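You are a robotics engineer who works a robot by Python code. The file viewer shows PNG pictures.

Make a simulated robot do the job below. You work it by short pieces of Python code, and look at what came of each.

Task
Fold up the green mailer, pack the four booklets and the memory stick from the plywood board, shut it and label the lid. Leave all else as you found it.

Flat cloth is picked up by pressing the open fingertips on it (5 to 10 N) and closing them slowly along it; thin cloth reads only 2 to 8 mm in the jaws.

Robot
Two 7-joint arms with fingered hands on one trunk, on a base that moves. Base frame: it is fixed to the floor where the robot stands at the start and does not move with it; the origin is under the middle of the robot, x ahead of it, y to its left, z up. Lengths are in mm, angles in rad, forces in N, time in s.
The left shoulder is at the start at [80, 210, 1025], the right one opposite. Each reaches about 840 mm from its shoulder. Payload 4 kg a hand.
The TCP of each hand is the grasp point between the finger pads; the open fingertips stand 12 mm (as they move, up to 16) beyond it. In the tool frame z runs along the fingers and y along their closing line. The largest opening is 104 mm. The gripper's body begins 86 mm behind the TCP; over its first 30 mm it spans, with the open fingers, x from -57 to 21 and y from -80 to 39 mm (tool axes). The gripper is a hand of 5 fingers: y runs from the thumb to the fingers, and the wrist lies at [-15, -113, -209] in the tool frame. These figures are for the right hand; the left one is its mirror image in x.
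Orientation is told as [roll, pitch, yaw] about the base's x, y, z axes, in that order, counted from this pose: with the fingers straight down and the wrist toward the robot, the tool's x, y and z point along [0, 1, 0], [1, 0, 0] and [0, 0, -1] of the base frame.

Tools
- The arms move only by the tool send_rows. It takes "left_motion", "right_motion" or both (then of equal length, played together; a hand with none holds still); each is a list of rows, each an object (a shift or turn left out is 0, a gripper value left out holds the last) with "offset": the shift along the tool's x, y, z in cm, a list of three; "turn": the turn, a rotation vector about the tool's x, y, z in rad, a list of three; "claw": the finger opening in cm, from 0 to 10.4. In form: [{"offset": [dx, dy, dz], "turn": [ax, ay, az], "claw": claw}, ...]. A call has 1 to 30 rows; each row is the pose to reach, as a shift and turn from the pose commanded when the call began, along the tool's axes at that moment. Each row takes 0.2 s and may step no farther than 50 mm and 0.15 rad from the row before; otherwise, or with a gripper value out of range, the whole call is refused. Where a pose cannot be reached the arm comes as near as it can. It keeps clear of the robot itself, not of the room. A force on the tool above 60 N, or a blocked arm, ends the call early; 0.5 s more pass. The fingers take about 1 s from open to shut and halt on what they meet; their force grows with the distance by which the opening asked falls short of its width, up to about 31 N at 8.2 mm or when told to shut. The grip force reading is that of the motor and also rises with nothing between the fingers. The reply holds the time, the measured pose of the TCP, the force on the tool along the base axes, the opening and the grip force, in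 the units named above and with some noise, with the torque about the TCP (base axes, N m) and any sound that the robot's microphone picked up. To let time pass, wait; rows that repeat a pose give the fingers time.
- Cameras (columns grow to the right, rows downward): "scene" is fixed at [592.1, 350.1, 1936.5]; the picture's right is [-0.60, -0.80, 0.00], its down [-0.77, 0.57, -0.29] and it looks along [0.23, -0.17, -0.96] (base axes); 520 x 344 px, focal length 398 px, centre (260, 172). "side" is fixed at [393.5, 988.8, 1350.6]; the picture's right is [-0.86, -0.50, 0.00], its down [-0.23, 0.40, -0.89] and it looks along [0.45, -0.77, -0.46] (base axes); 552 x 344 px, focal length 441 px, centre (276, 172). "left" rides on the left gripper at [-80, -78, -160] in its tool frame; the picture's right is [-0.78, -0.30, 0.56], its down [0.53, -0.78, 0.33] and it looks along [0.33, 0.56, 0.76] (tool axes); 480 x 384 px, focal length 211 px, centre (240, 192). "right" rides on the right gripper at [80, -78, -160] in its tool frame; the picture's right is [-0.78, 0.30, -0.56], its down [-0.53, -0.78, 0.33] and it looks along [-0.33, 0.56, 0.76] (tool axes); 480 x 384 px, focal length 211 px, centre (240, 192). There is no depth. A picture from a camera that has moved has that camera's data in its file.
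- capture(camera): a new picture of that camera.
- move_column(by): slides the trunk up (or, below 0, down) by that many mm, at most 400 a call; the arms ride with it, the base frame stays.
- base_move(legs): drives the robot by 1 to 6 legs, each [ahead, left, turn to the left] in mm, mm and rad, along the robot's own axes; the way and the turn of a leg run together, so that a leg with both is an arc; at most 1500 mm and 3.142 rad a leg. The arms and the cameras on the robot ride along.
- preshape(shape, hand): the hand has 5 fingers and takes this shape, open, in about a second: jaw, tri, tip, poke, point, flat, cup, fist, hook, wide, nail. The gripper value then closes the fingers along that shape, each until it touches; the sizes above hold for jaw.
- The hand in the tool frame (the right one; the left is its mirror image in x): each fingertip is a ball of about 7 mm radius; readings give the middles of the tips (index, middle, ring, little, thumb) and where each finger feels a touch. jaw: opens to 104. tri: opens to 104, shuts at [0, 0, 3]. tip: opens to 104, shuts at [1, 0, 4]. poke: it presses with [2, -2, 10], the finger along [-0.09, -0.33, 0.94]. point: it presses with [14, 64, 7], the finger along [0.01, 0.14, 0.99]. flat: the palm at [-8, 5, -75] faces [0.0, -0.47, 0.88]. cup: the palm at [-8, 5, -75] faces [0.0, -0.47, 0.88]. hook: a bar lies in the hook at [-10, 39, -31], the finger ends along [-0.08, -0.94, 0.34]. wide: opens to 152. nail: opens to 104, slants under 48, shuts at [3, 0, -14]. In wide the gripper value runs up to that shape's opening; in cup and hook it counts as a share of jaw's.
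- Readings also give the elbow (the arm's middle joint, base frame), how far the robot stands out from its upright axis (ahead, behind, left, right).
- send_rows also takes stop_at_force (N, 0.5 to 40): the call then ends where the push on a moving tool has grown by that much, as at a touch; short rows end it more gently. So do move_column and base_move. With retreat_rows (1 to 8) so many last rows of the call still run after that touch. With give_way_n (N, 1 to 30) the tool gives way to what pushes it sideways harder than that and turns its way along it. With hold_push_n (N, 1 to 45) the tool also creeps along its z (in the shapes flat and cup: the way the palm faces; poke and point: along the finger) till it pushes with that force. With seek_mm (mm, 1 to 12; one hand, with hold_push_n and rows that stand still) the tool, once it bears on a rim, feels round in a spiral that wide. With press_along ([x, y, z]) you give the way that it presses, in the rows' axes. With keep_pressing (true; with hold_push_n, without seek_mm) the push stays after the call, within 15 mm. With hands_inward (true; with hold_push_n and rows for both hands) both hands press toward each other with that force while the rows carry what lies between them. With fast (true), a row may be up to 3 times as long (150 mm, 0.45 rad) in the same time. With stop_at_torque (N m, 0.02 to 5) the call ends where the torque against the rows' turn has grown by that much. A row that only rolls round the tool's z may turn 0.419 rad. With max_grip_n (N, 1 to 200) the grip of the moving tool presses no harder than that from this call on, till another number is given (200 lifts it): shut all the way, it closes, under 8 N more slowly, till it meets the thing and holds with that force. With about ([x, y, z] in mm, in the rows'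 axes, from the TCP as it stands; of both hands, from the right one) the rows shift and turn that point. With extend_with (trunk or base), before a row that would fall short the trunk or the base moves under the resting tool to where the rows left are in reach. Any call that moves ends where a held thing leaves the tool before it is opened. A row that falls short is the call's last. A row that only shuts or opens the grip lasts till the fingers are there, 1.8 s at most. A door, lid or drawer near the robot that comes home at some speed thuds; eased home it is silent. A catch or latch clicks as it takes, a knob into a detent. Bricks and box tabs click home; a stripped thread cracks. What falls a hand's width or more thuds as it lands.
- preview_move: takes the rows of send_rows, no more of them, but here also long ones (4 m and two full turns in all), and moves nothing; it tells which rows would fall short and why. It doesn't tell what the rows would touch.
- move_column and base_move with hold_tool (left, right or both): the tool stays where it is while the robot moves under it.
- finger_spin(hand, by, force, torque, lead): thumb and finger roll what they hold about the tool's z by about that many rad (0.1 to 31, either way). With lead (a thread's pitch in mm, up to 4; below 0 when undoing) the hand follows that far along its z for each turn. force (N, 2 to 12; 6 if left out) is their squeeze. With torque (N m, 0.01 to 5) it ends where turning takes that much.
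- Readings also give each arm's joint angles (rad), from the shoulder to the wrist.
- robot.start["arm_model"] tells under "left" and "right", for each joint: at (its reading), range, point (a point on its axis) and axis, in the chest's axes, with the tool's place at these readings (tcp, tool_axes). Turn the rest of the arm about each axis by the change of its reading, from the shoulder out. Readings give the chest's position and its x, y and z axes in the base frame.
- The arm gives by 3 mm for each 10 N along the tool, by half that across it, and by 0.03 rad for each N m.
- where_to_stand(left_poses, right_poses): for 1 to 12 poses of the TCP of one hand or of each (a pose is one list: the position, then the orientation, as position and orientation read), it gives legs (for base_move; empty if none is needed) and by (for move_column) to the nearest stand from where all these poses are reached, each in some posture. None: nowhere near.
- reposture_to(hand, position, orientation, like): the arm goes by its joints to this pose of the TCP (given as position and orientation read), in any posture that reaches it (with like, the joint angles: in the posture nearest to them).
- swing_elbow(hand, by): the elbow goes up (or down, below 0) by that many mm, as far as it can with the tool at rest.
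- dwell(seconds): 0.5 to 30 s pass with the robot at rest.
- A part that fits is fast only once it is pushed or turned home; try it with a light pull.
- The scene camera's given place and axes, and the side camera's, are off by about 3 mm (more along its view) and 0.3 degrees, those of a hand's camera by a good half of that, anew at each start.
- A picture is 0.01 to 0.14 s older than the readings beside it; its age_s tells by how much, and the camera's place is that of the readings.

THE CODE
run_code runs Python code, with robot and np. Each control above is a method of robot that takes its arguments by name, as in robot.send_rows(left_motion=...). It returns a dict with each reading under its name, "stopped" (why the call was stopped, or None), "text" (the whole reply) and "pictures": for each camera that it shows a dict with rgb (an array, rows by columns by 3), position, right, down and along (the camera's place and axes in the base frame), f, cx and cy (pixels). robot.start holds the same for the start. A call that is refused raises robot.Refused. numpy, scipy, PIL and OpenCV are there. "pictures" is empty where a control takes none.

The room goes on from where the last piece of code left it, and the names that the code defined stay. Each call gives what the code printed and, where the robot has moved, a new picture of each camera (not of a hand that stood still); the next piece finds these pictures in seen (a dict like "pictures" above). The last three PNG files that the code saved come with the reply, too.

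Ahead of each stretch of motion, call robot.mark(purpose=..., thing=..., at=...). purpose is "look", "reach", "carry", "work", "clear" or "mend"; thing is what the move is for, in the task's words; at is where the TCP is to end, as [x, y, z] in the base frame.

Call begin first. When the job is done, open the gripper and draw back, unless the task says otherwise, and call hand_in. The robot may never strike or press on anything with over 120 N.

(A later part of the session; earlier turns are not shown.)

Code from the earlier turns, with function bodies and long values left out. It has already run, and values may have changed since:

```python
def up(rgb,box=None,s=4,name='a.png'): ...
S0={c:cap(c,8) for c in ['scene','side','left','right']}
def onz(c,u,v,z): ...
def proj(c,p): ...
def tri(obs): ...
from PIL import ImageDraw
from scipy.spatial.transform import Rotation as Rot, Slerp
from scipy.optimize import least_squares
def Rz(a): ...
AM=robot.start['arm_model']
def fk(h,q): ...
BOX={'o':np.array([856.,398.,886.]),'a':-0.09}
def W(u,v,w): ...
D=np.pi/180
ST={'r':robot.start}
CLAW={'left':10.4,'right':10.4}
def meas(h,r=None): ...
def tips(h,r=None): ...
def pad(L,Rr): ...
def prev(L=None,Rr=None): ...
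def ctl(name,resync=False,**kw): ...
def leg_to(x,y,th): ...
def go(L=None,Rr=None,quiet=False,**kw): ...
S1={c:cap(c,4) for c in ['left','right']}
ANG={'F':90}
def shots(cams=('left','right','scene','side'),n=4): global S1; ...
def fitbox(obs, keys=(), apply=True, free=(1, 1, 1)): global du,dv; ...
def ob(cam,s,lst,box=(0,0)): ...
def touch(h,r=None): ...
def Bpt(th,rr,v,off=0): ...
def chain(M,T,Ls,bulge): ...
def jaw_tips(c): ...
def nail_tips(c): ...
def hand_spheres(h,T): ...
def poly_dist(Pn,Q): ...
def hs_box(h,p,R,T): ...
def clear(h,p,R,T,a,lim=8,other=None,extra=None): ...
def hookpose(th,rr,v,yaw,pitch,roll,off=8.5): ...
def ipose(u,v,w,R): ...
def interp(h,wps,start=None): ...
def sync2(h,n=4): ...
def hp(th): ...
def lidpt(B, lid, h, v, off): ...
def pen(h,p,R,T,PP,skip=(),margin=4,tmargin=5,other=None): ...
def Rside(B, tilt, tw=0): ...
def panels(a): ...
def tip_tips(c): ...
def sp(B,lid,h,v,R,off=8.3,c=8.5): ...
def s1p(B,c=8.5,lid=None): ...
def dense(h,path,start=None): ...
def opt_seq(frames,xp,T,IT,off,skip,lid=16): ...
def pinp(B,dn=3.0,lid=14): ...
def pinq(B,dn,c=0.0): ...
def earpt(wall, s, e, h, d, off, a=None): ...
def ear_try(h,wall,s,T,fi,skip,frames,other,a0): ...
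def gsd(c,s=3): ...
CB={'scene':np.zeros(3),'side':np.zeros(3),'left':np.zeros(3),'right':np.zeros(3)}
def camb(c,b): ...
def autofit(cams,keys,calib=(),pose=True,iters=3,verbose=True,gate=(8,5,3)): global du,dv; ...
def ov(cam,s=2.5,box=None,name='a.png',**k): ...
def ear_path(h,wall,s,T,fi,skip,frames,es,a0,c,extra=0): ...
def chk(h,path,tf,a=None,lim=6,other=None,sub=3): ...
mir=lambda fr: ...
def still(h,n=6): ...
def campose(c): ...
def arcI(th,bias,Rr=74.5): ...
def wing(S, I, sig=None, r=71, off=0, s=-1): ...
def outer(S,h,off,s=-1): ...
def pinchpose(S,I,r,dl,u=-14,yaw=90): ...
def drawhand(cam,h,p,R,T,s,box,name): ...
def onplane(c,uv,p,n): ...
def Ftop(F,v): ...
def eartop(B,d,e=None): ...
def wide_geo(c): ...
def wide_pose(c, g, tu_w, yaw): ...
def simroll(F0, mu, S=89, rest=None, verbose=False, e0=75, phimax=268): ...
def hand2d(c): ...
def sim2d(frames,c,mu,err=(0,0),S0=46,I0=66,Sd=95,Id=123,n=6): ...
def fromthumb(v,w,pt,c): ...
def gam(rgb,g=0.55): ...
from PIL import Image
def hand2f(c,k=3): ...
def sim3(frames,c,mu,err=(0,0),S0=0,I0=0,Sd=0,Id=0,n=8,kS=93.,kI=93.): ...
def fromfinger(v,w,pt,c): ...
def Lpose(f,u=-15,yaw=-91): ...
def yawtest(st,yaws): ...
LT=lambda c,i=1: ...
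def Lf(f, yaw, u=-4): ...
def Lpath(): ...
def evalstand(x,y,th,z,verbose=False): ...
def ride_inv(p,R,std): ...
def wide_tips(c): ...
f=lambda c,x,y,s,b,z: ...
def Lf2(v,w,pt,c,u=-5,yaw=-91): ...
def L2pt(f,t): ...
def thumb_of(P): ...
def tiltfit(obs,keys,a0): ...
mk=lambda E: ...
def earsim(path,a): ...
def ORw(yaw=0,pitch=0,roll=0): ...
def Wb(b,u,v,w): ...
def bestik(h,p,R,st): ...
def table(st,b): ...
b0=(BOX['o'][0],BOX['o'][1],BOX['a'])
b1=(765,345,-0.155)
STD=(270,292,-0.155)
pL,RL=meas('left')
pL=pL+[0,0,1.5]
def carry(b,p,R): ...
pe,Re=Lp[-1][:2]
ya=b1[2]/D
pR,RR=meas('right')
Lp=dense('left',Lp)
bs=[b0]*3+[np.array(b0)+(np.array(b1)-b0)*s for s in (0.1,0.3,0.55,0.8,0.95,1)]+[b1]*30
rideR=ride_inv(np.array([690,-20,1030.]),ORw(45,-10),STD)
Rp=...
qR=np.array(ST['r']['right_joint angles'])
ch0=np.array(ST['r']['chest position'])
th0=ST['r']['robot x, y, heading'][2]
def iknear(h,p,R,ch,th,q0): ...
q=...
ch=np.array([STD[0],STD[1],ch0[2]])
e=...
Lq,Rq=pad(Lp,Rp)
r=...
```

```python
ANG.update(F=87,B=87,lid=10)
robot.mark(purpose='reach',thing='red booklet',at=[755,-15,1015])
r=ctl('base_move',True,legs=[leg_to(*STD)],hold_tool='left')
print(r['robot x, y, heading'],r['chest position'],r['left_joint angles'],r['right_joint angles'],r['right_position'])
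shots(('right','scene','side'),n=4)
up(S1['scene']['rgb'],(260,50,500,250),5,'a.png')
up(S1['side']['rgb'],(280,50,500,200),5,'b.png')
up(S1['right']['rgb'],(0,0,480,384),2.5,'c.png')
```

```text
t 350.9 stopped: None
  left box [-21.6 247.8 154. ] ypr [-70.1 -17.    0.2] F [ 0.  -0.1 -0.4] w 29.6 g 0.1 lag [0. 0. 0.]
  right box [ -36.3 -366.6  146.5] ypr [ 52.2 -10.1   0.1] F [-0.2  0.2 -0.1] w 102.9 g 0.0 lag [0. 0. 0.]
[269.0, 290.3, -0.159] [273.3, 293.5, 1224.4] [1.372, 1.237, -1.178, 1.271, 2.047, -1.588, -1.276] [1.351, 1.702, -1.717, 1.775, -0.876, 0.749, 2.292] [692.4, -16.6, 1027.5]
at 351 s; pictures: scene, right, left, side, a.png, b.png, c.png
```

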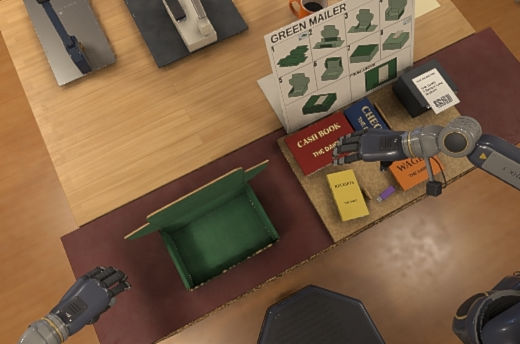

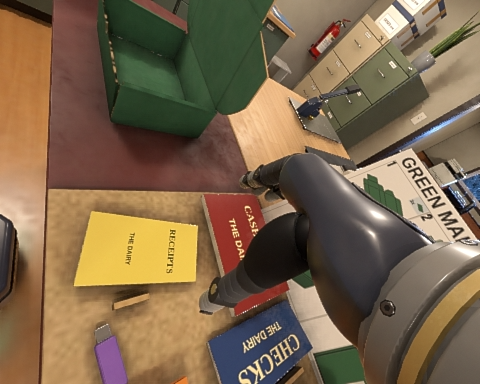

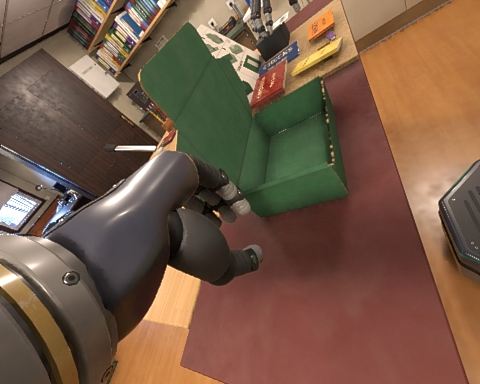

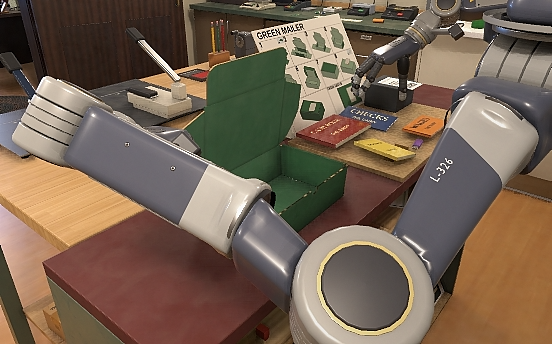

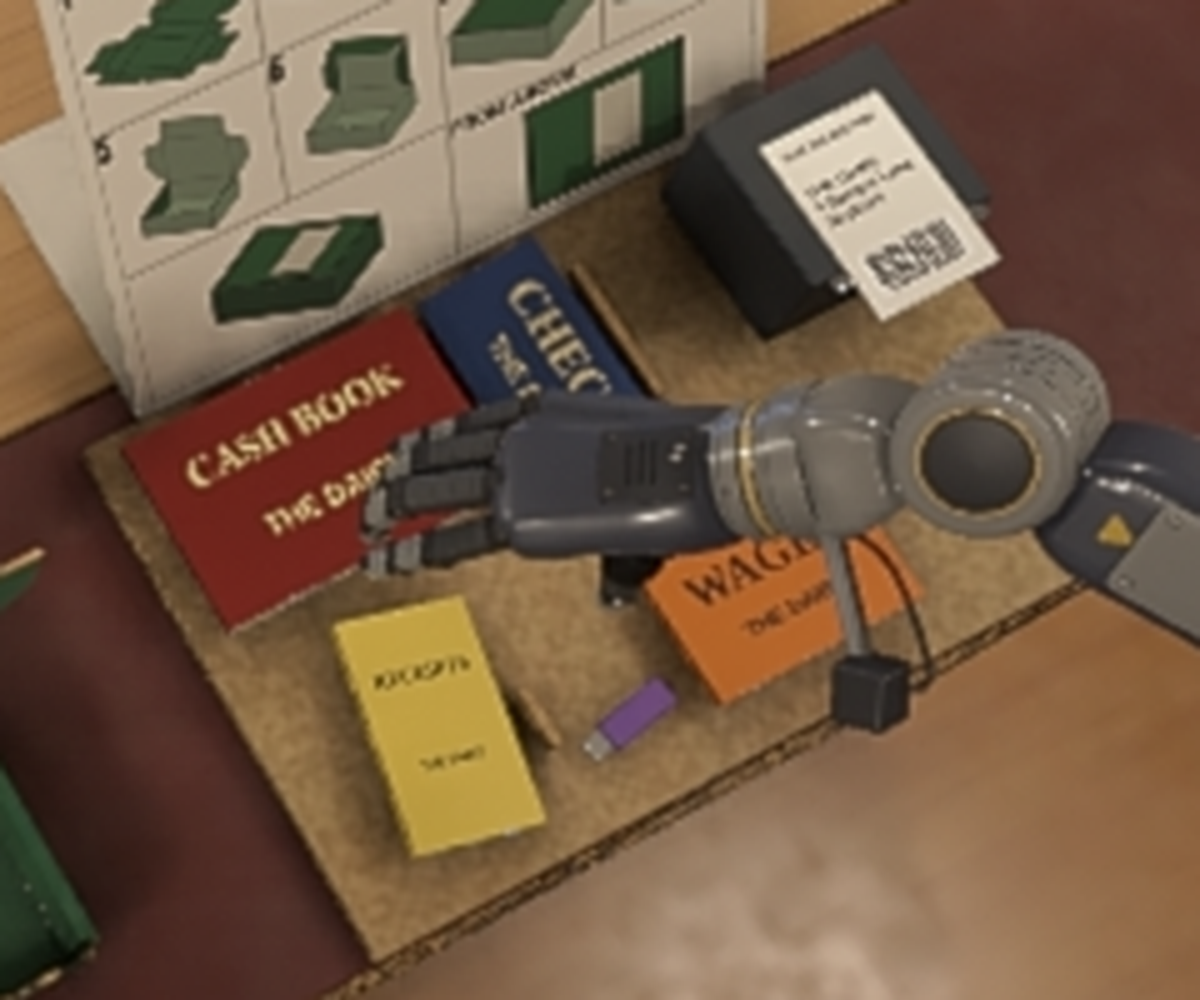

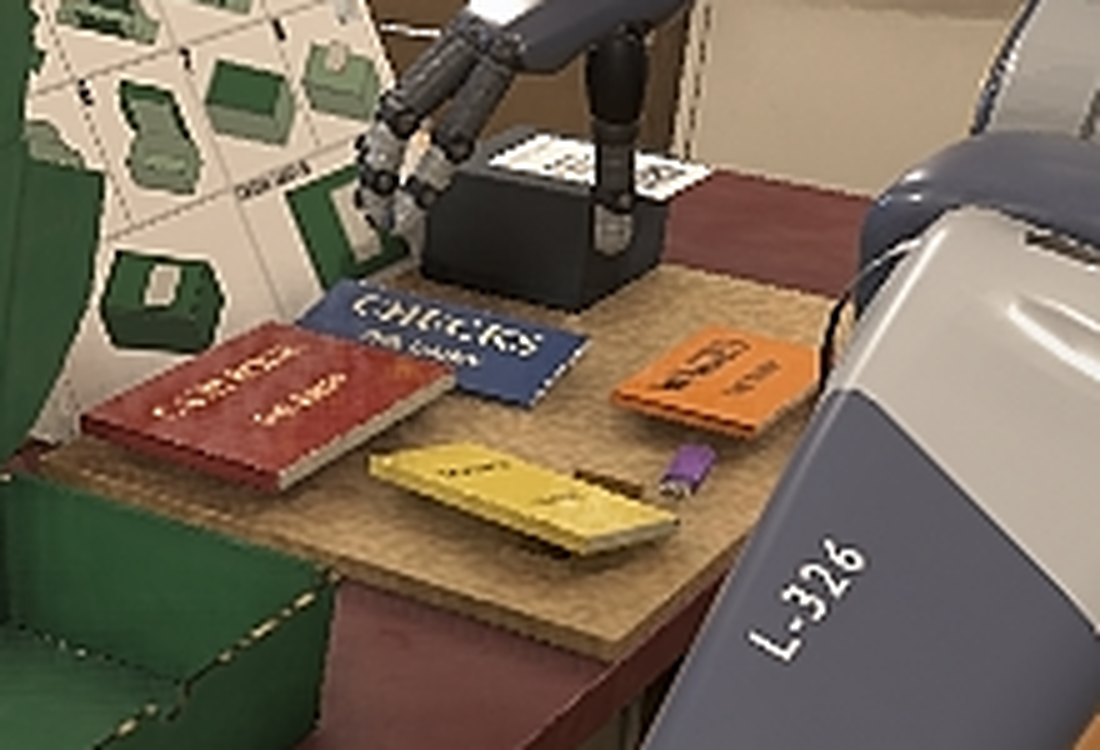

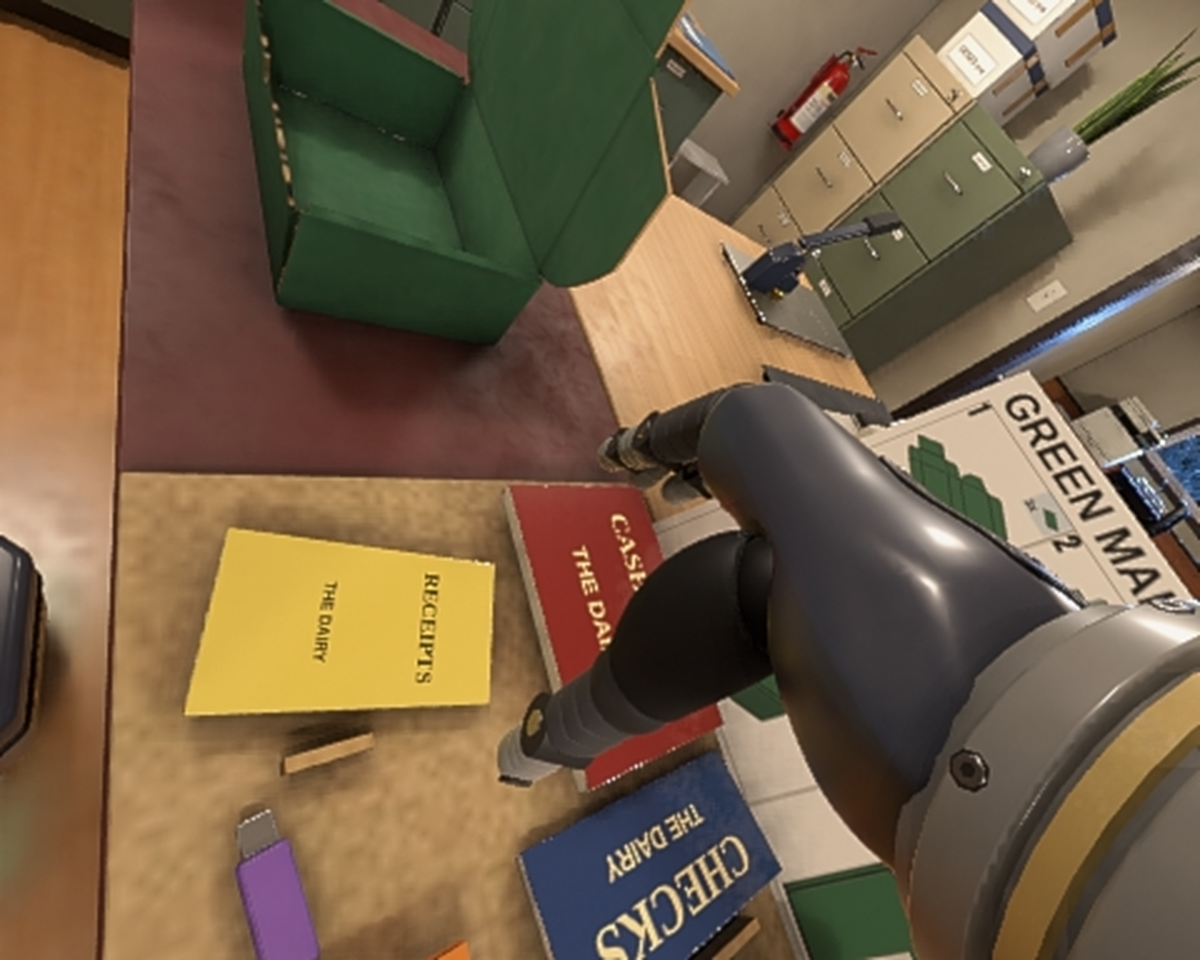

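```python
RA=S1['right']; SC=S1['scene']; SI=S1['side']
up(RA['rgb'],(60,180,340,384),4.5,'a.png')
up(S0['scene']['rgb'],(270,80,470,240),6,'b.png')
up(SI['rgb'],(285,95,455,175),7,'c.png')
```

```text
at 351 s; pictures: a.png, b.png, c.png
```

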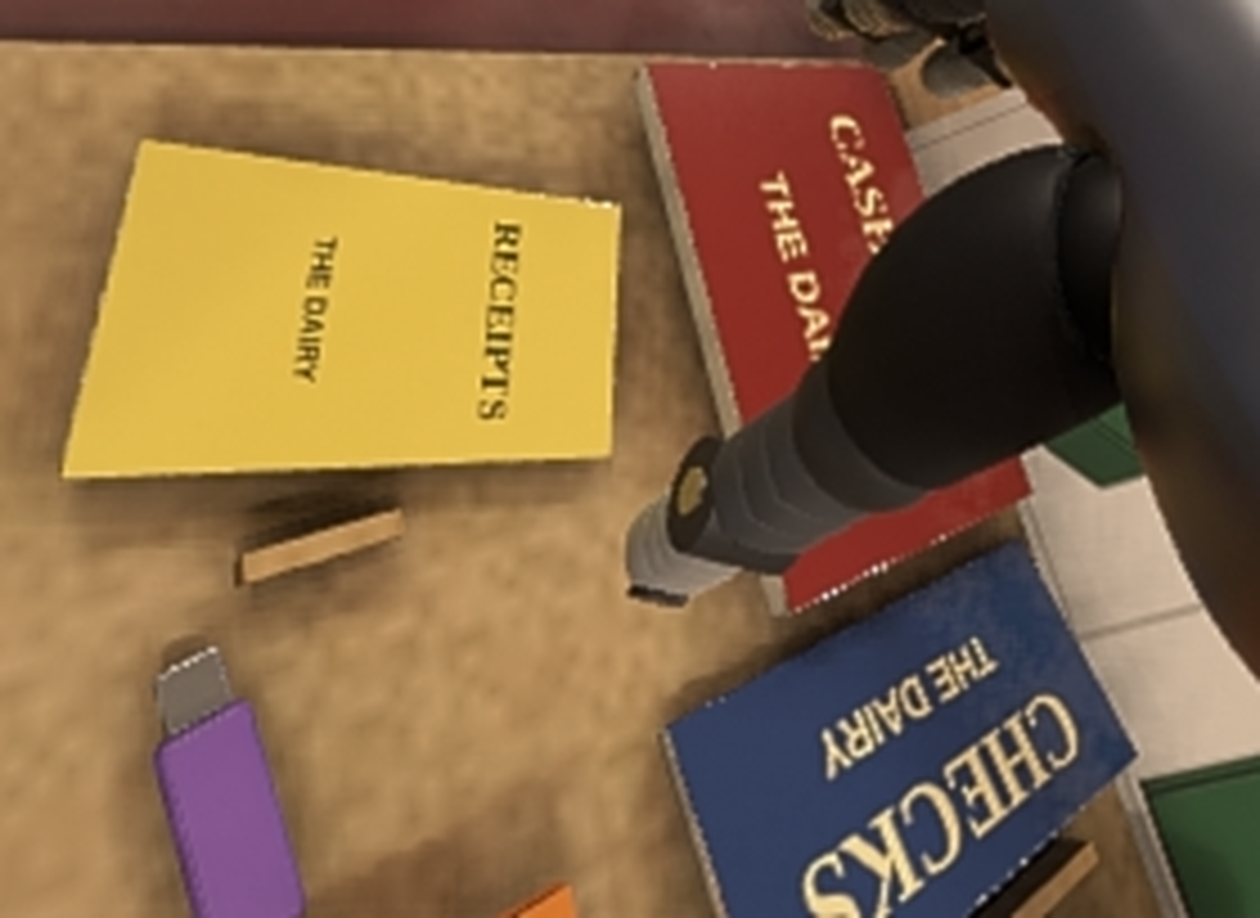

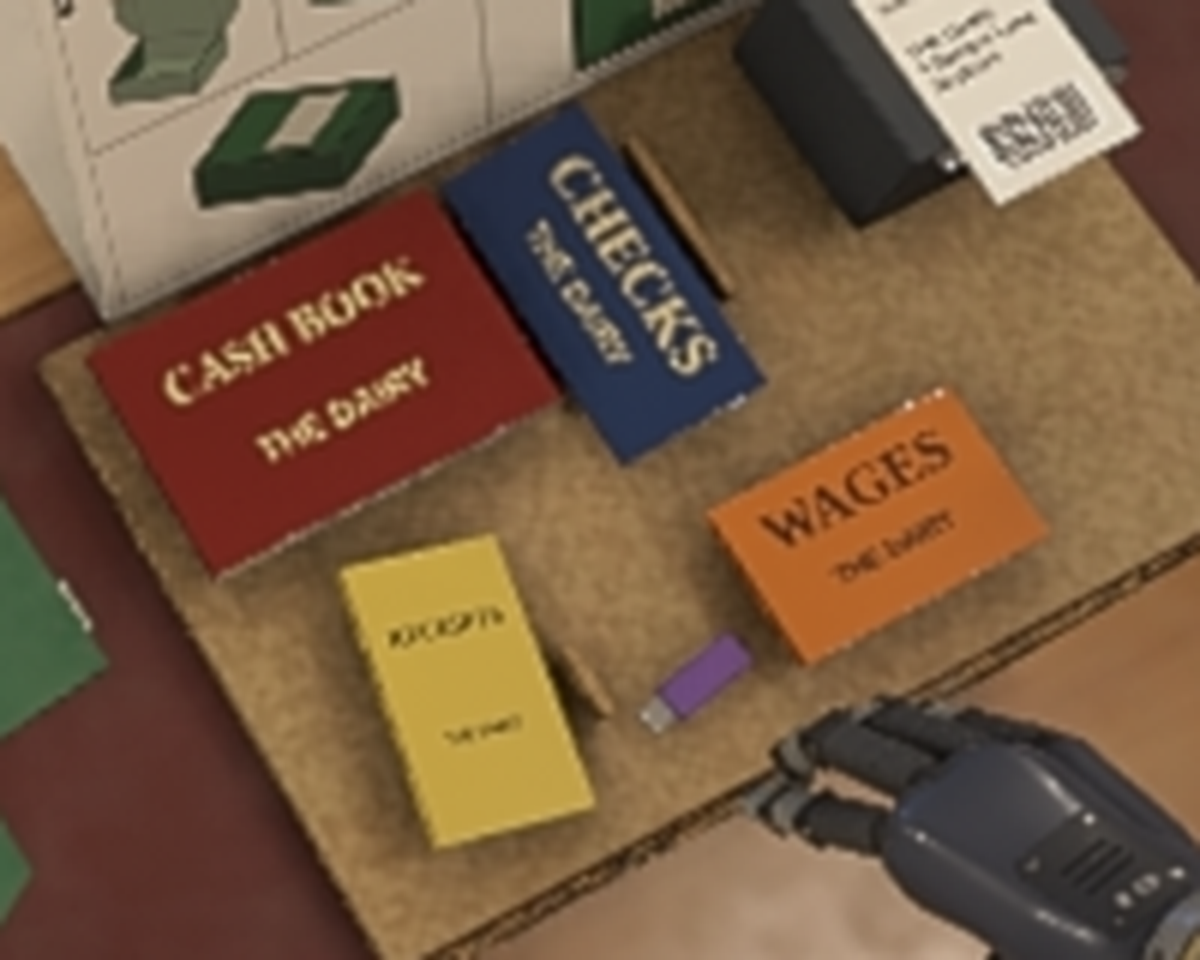

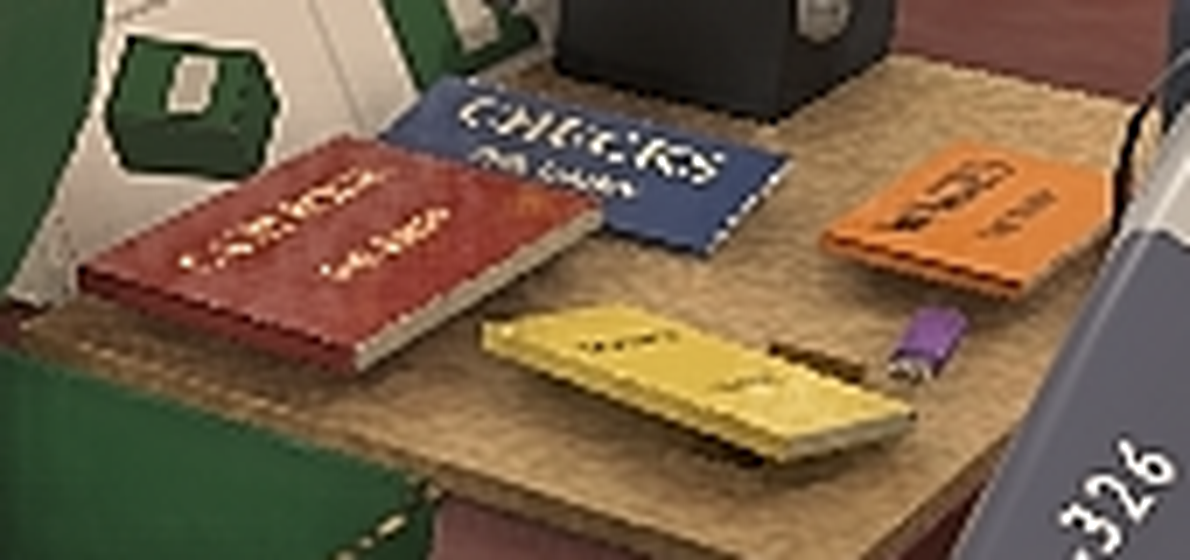

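```python
cS=camb(S0['scene'],CB['scene']); cI=camb(SI,CB['side'])
oR=lambda x,y:(RA,60+x/4.5,180+y/4.5); oS=lambda x,y:(cS,270+x/6,80+y/6); oI=lambda x,y:(cI,285+x/7,95+y/7)
PT={}
def T3(n,*o):
    p,e=tri(o); PT[n]=p; p2,_=tri(o[:2]); print(n,p,'first two',p2,np.abs(np.array(e)).max().round(1))
T3('rNL',oR(648,65),oS(215,577),oI(355,347)); T3('rFL',oR(877,64),oS(87,360),oI(80,268)); T3('rNR',oR(793,612),oS(560,398),oI(601,203)); T3('rFR',oR(1031,491),oS(430,187),oI(340,136))
T3('yNL',oR(142,141),oS(437,850),oI(785,442)); T3('yFL',oR(621,205),oS(341,570),oI(484,325)); T3('yFR',oR(611,457),oS(496,536),oI(620,305)); T3('yNR',oR(63,479),oS(596,805),oI(913,407))
T3('bNL',oR(668,727),oS(624,466),oI(706,251)); T3('bFL',oR(1017,541),oS(443,182),oI(378,137)); T3('bFR',oR(1138,752),oS(577,99),oI(447,75)); T3('bNR',oS(768,381),oI(791,157))
T3('oFL',oR(570,884),oS(708,512),oI(824,229)); T3('oFR',oS(952,388),oI(957,142)); T3('oNL',oS(806,666),oI(1022,283))
T3('ylathN',oR(243,567),oS(608,712),oI(865,368)); T3('ylathF',oR(402,521),oS(560,643),oI(770,343)); T3('blathF',oR(1092,851),oS(631,140))
T3('plug',oR(188,664),oS(648,720),oI(910,368)); T3('stickneck',oR(204,724),oS(673,701),oI(915,347))
print('red bottom NL',onplane.__name__, [onz(RA,*oR(636,80)[1:],z) for z in (900,904,908)])
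print('card foot',[onz(RA,*oR(x,y)[1:],z) for x,y in [(1020,505),(1120,785),(1170,915)] for z in (893,)],[onz(cS,*oS(x,y)[1:],z) for x,y in [(107,322),(750,10)] for z in (883,893)])
T3('card1',oR(1085,640),oS(490,125)); T3('card2',oR(1143,785),oS(578,72))
print('blath near',onz(cS,*oS(733,292)[1:],904),'orange NR',onz(cS,*oS(1050,530)[1:],912),'stick end',onz(cS,*oS(741,647)[1:],902))
for a_,b_ in (('rNL','rFL'),('rNR','rFR'),('rNL','rNR'),('rFL','rFR'),('yNL','yFL'),('yNR','yFR'),('yNL','yNR'),('yFL','yFR'),('bNL','bFL'),('bFL','bFR'),('bNL','bNR'),('oFL','oFR'),('oNL','oFL')): d=PT[b_]-PT[a_]; print(a_,b_,np.linalg.norm(d).round(1),'yaw',np.degrees(np.arctan2(d[1],d[0])).round(1),'slope',np.degrees(np.arcsin(d[2]/np.linalg.norm(d))).round(1))
```

```text
rNL [761.6  69.2 915.4] first two [762.4  69.4 915.2] 0.6
rFL [877.9  52.6 915.4] first two [878.   52.6 916.4] 0.8
rNR [ 734.5 -108.1  914.7] first two [ 734.6 -107.5  916.7] 2.1
rFR [ 851.3 -126.4  915.1] first two [ 850.3 -125.7  917.5] 2.3
yNL [609.7  69.3 915.8] first two [610.1  69.2 918. ] 0.8
yFL [731.3  22.6 913.3] first two [731.   22.7 915.5] 1.0
yFR [703.9 -46.9 901.6] first two [702.6 -45.8 907.7] 1.8
yNR [583.9  -0.6 906.3] first two [583.8  -0.2 913.1] 1.6
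bNL [ 693.9 -116.1  900.3] first two [ 693.5 -114.5  904.9] 2.7
bFL [ 844.5 -138.7  909.4] first two [ 854.  -142.8  896.5] 3.4
bFR [ 842.1 -212.4  916.8] first two [ 845.5 -213.6  914.2] 2.8
bNR [ 684.3 -192.9  914.8] first two [ 684.3 -192.9  914.8] 0.2
oFL [ 653.2 -125.8  914.1] first two [ 653.4 -123.8  919. ] 3.6
oFR [ 632.9 -261.1  908.9] first two [ 632.9 -261.1  908.9] 0.2
oNL [ 575.  -117.   910.7] first two [ 575.  -117.   910.7] 0.1
ylathN [610.7 -33.  902.7] first two [610.8 -31.3 912.8] 2.8
ylathF [646.3 -38.  901.9] first two [647.1 -37.4 904.2] 1.4
blathF [ 816.4 -226.5  903.3] first two [ 816.4 -226.5  903.3] 2.2
plug [597.6 -46.2 900.1] first two [597.9 -44.3 910.1] 2.6
stickneck [598.2 -58.8 903.3] first two [597.5 -55.7 917.5] 2.9
red bottom NL onplane [array([765.3,  71.1, 900. ]), array([762.3,  69.6, 904. ]), array([759.3,  68. , 908. ])]
card foot [array([ 865.8, -130.9,  893. ]), array([ 851.3, -225.5,  893. ]), array([ 847.1, -264.9,  893. ])] [array([897.9,  22. , 883. ]), array([895.1,  25.1, 893. ]), array([ 838.5, -335.4,  883. ]), array([ 836.2, -329. ,  893. ])]
card1 [ 864.2 -183.2  896.1] first two [ 864.2 -183.2  896.1] 0.7
card2 [ 860.7 -234.2  895.5] first two [ 860.7 -234.2  895.5] 2.0
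blath near [ 728.6 -215.4  904. ] orange NR [ 556.2 -247.3  912. ] stick end [ 599.  -103.4  902. ]
rNL rFL 117.5 yaw -8.1 slope -0.0
rNR rFR 118.2 yaw -8.9 slope 0.2
rNL rNR 179.4 yaw -98.7 slope -0.2
rFL rFR 180.9 yaw -98.5 slope -0.1
yNL yFL 130.3 yaw -21.0 slope -1.1
yNR yFR 128.7 yaw -21.1 slope -2.1
yNL yNR 75.2 yaw -110.2 slope -7.3
yFL yFR 75.6 yaw -111.5 slope -8.9
bNL bFL 152.5 yaw -8.5 slope 3.4
bFL bFR 74.0 yaw -91.8 slope 5.8
bNL bNR 78.7 yaw -97.1 slope 10.6
oFL oFR 136.9 yaw -98.5 slope -2.2
oNL oFL 78.8 yaw -6.5 slope 2.5
at 351 s; pictures: none, as the robot has not moved
```

```python
cTL,_=tri([(cS,661/2.5,88/2.5),(camb(S0['side'],CB['side']),628/2.5,77/2.5)]); print('card top left',cTL)
cn=np.array([np.cos(-9.5*D),np.sin(-9.5*D),0]); foot=np.array([895,25,885.]); lean=((cTL-foot)@cn)/(cTL[2]-885); print(np.degrees(np.arctan(lean)))
def carddist(P,rr): return (((foot-P)@cn+lean*(P[:,2]-885))*np.cos(np.arctan(lean))-rr).min()
ch=np.array(ST['r']['chest position']); th=ST['r']['robot x, y, heading'][2]; q=np.array(ST['r']['right_joint angles'])
tgt=np.array([778,-19,985.]); np.set_printoptions(precision=2,suppress=True,linewidth=200)
for like in ([0.94,1.75,-1.76,1.73,1.18,-0.93,0.99],[0.9,1.45,-1.5,1.7,1.0,-1.15,0.85]):
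    q1,e=iknear('right',tgt,ORw(-8.5),ch,th,np.array(like)); print(q1,round(e,1),'elbow',ch+Rz(th)@fk('right',q1)[2][3])
    for s in np.linspace(0,1,7):
        p,R,_=fk('right',q+(q1-q)*s); p=ch+Rz(th)@p; R=Rz(th)@R; nm_,C_,rr_=hand_spheres('right',jaw_tips(10.4)); print('  ',p.round(),round(carddist(p+C_@R.T,rr_)))
np.set_printoptions(precision=1,suppress=True,linewidth=200)
```

```text
card top left [1047.8   -5.  1147.3]
30.685780325015582
[ 0.93  1.7  -1.8   1.72  1.12 -0.9   1.01] 0.0 elbow [ 436.41 -199.35 1269.03]
   [ 690.  -17. 1029.] 192
   [ 749.   25. 1079.] 183
   [ 801.   32. 1116.] 164
   [ 839.   14. 1123.] 133
   [ 854.  -11. 1094.] 97
   [ 834.  -25. 1041.] 75
   [778. -19. 985.] 84
[ 0.96  1.42 -1.56  1.72  0.96 -1.15  0.84] 0.0 elbow [ 427.74 -203.1  1180.27]
   [ 690.  -17. 1029.] 192
   [ 762.   25. 1092.] 183
   [ 820.   22. 1143.] 168
   [ 858.   -7. 1154.] 138
   [ 868.  -37. 1117.] 100
   [ 843.  -43. 1050.] 73
   [778. -19. 985.] 84
at 351 s; pictures: none, as the robot has not moved
```

```python
robot.mark(purpose='reach',thing='red booklet',at=[804,-23,908])
r=ctl('reposture_to',True,hand='right',position=[790,-21,975],orientation=[0,0,-8.5*D],like=[0.93,1.55,-1.68,1.68,1.05,-1.03,0.93])
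r=ctl('preshape',True,shape='wide',hand='right'); CLAW['right']=15.2
print(r['right_position'],r['right_orientation'],r['right_joint angles'],r['right_elbow'],r['right_fingertips'])
shots(('right','scene','side'),n=3); RB=S1['right']
def drawpts(c,pts,s,box,name,lines=()):
    im=Image.fromarray(c['rgb']); box=box or (0,0,im.width,im.height); im=im.crop(box); im=im.resize((int(im.width*s),int(im.height*s)),Image.LANCZOS); d=ImageDraw.Draw(im)
    for q in pts:
        x,y=(proj(c,q)-box[:2])*s; d.ellipse([x-4,y-4,x+4,y+4],outline=(255,0,255))
    for L_ in lines: d.line([tuple((proj(c,q)-box[:2])*s) for q in list(L_)+[L_[0]]],fill=(0,255,255))
    im.save(name)
drawpts(RB,list(tips('right')),2.7,None,'a.png',[[PT[k] for k in ('rNL','rFL','rFR','rNR')],[PT[k] for k in ('yNL','yFL','yFR','yNR')]])
up(S1['side']['rgb'],(285,45,455,175),6,'b.png')
```

```text
t 354.5 stopped: None
  left box [-22.  247.  153.1] ypr [-70.1 -17.    0.2] F [ 0.1 -0.1  0.2] w 29.6 g 0.1 lag [0. 0. 0.]
  right box [  60.6 -358.9   94.1] ypr [-1.9 -0.1  0.2] F [ 0.7 -0.2  0.6] w 102.9 g 0.1 lag [0. 0. 0.]
t 355.4 stopped: None
  left box [-22.  246.9 153.1] ypr [-70.1 -17.    0.2] F [ 0.7 -0.6  0.6] w 29.6 g 0.1 lag [0. 0. 0.]
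  right box [  63.  -360.6   94.6] ypr [-1.9 -0.1  0.2] F [ 0.6  0.2 -0.8] w 150.4 g 0.2 lag [0. 0. 0.]
[791.7, -22.4, 975.6] [0.003, -0.001, -0.151] [0.935, 1.545, -1.691, 1.681, 1.028, -1.002, 0.918] [436.0, -201.1, 1223.7] [[5.9, 81.9, -14.1], [-10.8, 81.8, -12.5], [-26.9, 80.0, -14.2], [-45.0, 74.4, -32.4], [0.4, -82.7, -15.0]]
at 355 s; pictures: scene, right, side, a.png, b.png
```

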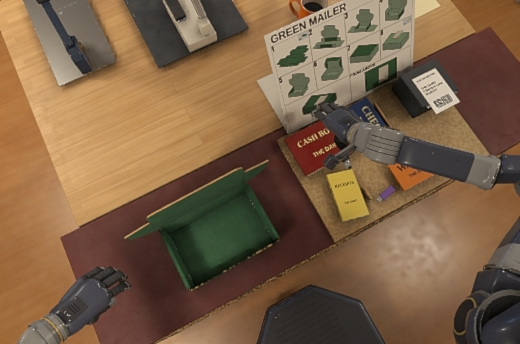

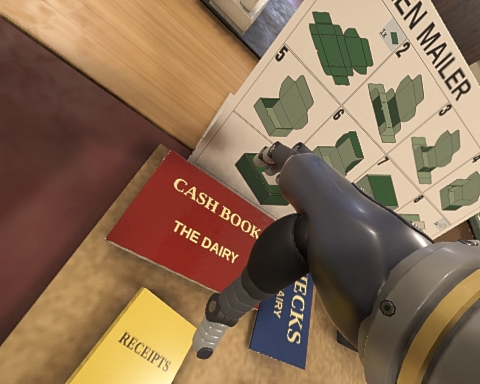

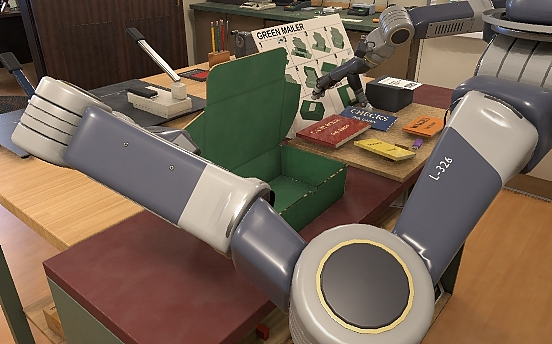

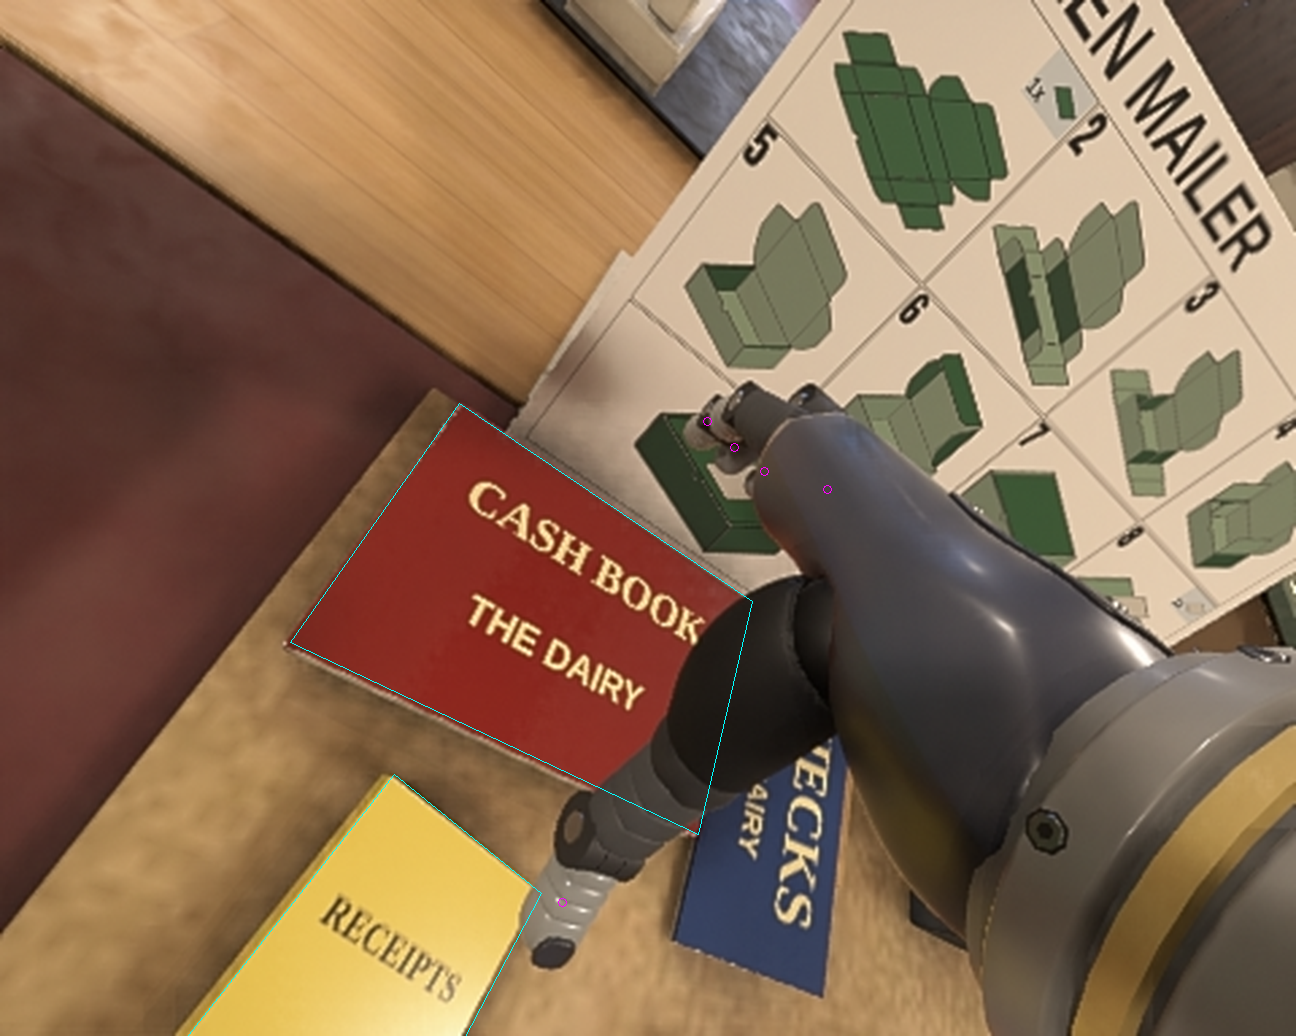

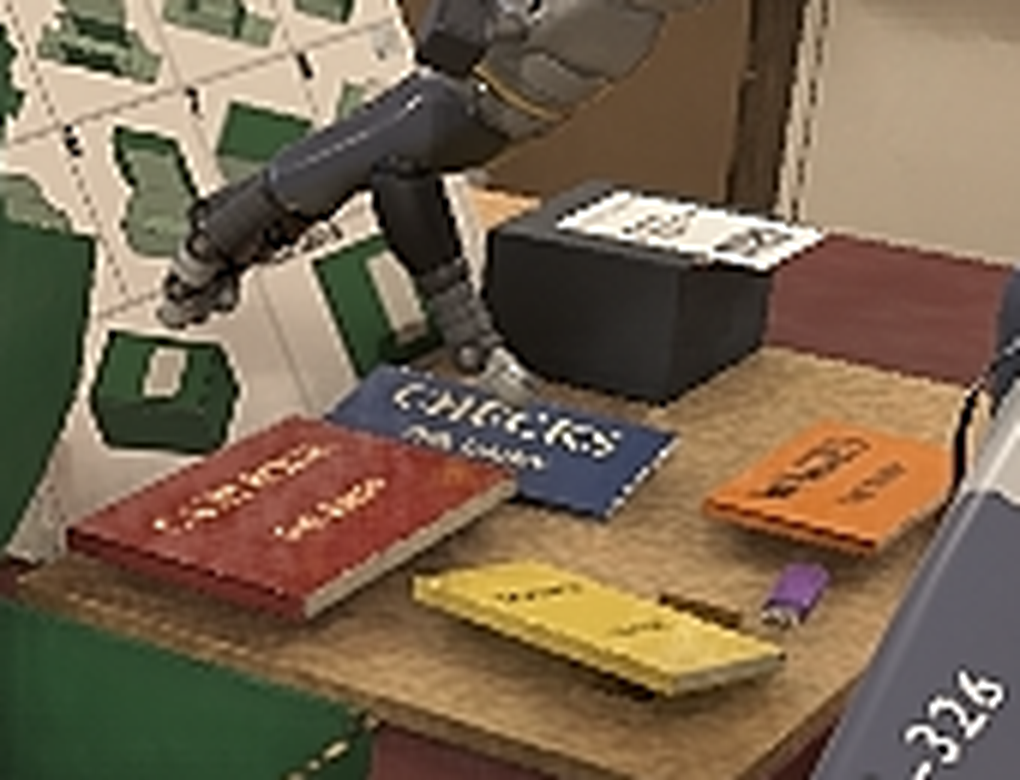

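```python
Rg=ORw(-8.5)
Rp=[(np.array([799,-22.5,955.]),Rg,14.4),(np.array([804,-23,934.]),Rg,13.6),(np.array([806.5,-23.3,918.]),Rg,13.3),(np.array([807,-23.3,909.]),Rg,13.2)]
r=go(None,Rp,max_grip_n=16); print(r['right_fingertips'],tips('right'),r.get('right_touch'))
shots(('right','side'),n=2)
drawpts(S1['right'],list(tips('right')),4,(100,100,380,384),'a.png',[[PT[k] for k in ('rNL','rFL','rFR','rNR')]])
up(S1['side']['rgb'],(285,75,405,175),9,'b.png')
```

```text
t 356.7 stopped: None
  right box [  76.9 -357.9   27.1] ypr [-1.8  0.2 -0.2] F [ 0.   1.3 -0.1] w 132.2 g 0.1 lag [ 1.3 -1.9  0.9]
  > right joints allow a turn about the tool's z of: [2.618, -2.269]
[[6.8, 72.0, -5.1], [-10.6, 72.6, -5.6], [-26.7, 73.8, -8.6], [-44.0, 70.2, -28.6], [-0.2, -72.6, -6.1]] [[878.1 -25.3 913. ]
 [876.1 -42.5 913.5]
 [874.9 -58.6 916.6]
 [868.9 -75.2 936.6]
 [734.1 -10.7 914.4]] None
at 357 s; pictures: scene, right, side, a.png, b.png
```

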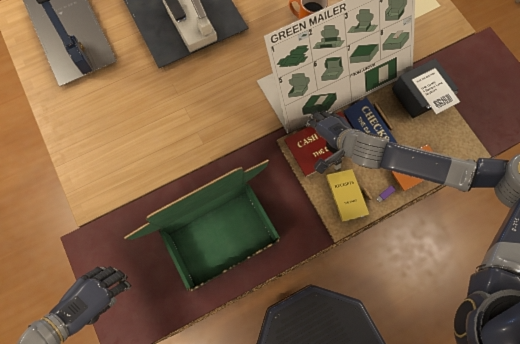

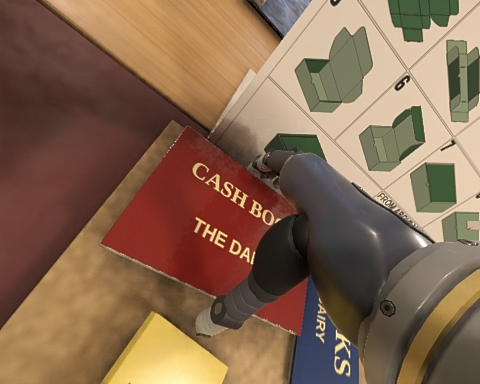

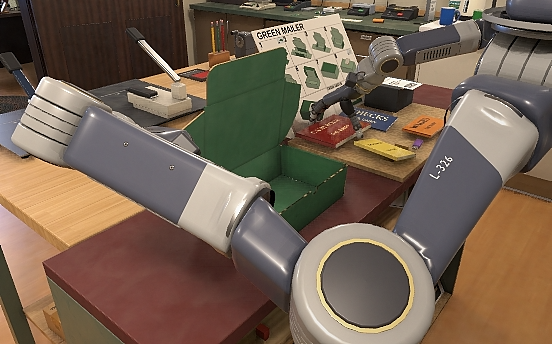

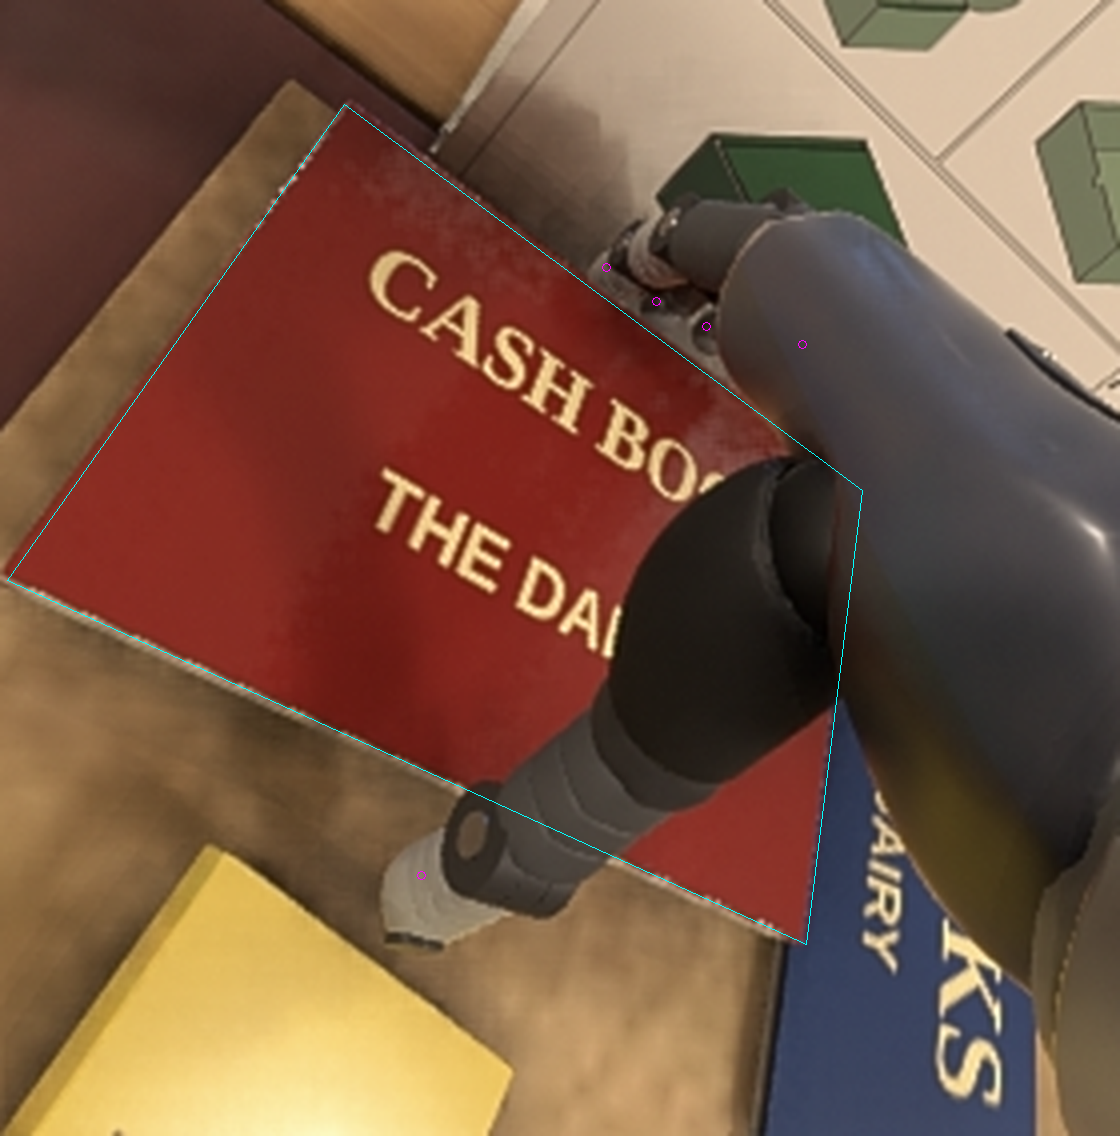

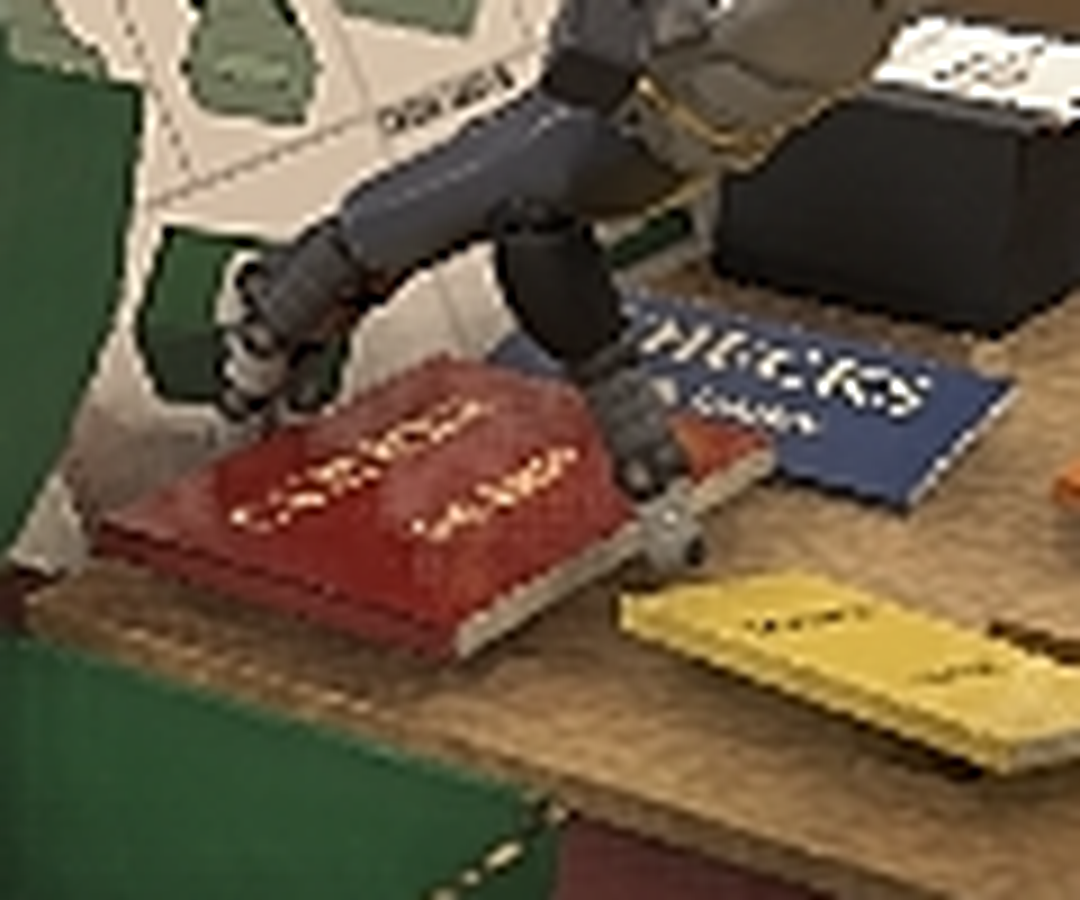

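```python
pg=np.array([808,-23.3,909.])
r=go(None,[(pg,Rg,12.4),(pg,Rg,10.0)],max_grip_n=16); print(r['right_fingertips'],r.get('right_touch'))
robot.mark(purpose='carry',thing='red booklet',at=W(1.5,5,8).round().tolist())
r=go(None,[(pg+[0,0,5],Rg,10),(pg+[-1,0,16],Rg,10),(pg+[-5,1,36],Rg,10)]); print(r['right_fingertips'],r.get('right_touch'),r['right_moment'])
shots(('right','side','scene','left'),n=3)
up(S1['right']['rgb'],(80,100,380,384),4,'a.png')
up(S1['side']['rgb'],(285,65,405,165),9,'b.png')
```

```text
t 358.4 stopped: None
  right box [  76.8 -359.3   29.1] ypr [-1.8  0.1 -0.3] F [-0.5 -0.4  2. ] w 116.3 g 16.1 lag [ 2.5 -0.3 -1.1]
  > right_touch: [[5.8, 60.9, -5.6], [-10.9, 61.0, -0.2], [-28.1, 60.9, -4.3], -, [1.5, -59.1, -6.4]]
  > right joints allow a turn about the tool's z of: [2.618, -2.269]
[[6.1, 66.8, -0.6], [-11.1, 65.9, 0.0], [-27.8, 65.7, -2.9], [-43.4, 58.1, -19.8], [0.3, -64.3, -1.5]] [[5.8, 60.9, -5.6], [-10.9, 61.0, -0.2], [-28.1, 60.9, -4.3], None, [1.5, -59.1, -6.4]]
t 359.5 stopped: None
  right box [  71.6 -359.7   63.8] ypr [-1.8  0.3 -0.2] F [ 0.4 -0.2 -1.3] w 116.1 g 16.3 lag [2.6 0.5 0.2]
  > right_touch: [[7.3, 61.4, -5.4], [-11.0, 61.0, 0.2], [-26.5, 60.8, -4.4], -, [-0.6, -58.9, -4.8]]
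  > right joints allow a turn about the tool's z of: [2.618, -2.443]
[[6.1, 66.8, -0.6], [-11.1, 65.9, 0.0], [-26.8, 65.5, -3.6], [-43.4, 58.1, -19.8], [-0.6, -63.5, -1.7]] [[7.3, 61.4, -5.4], [-11.0, 61.0, 0.2], [-26.5, 60.8, -4.4], None, [-0.6, -58.9, -4.8]] [0.03, 0.05, 0.0]
at 360 s; pictures: scene, right, side, a.png, b.png
```

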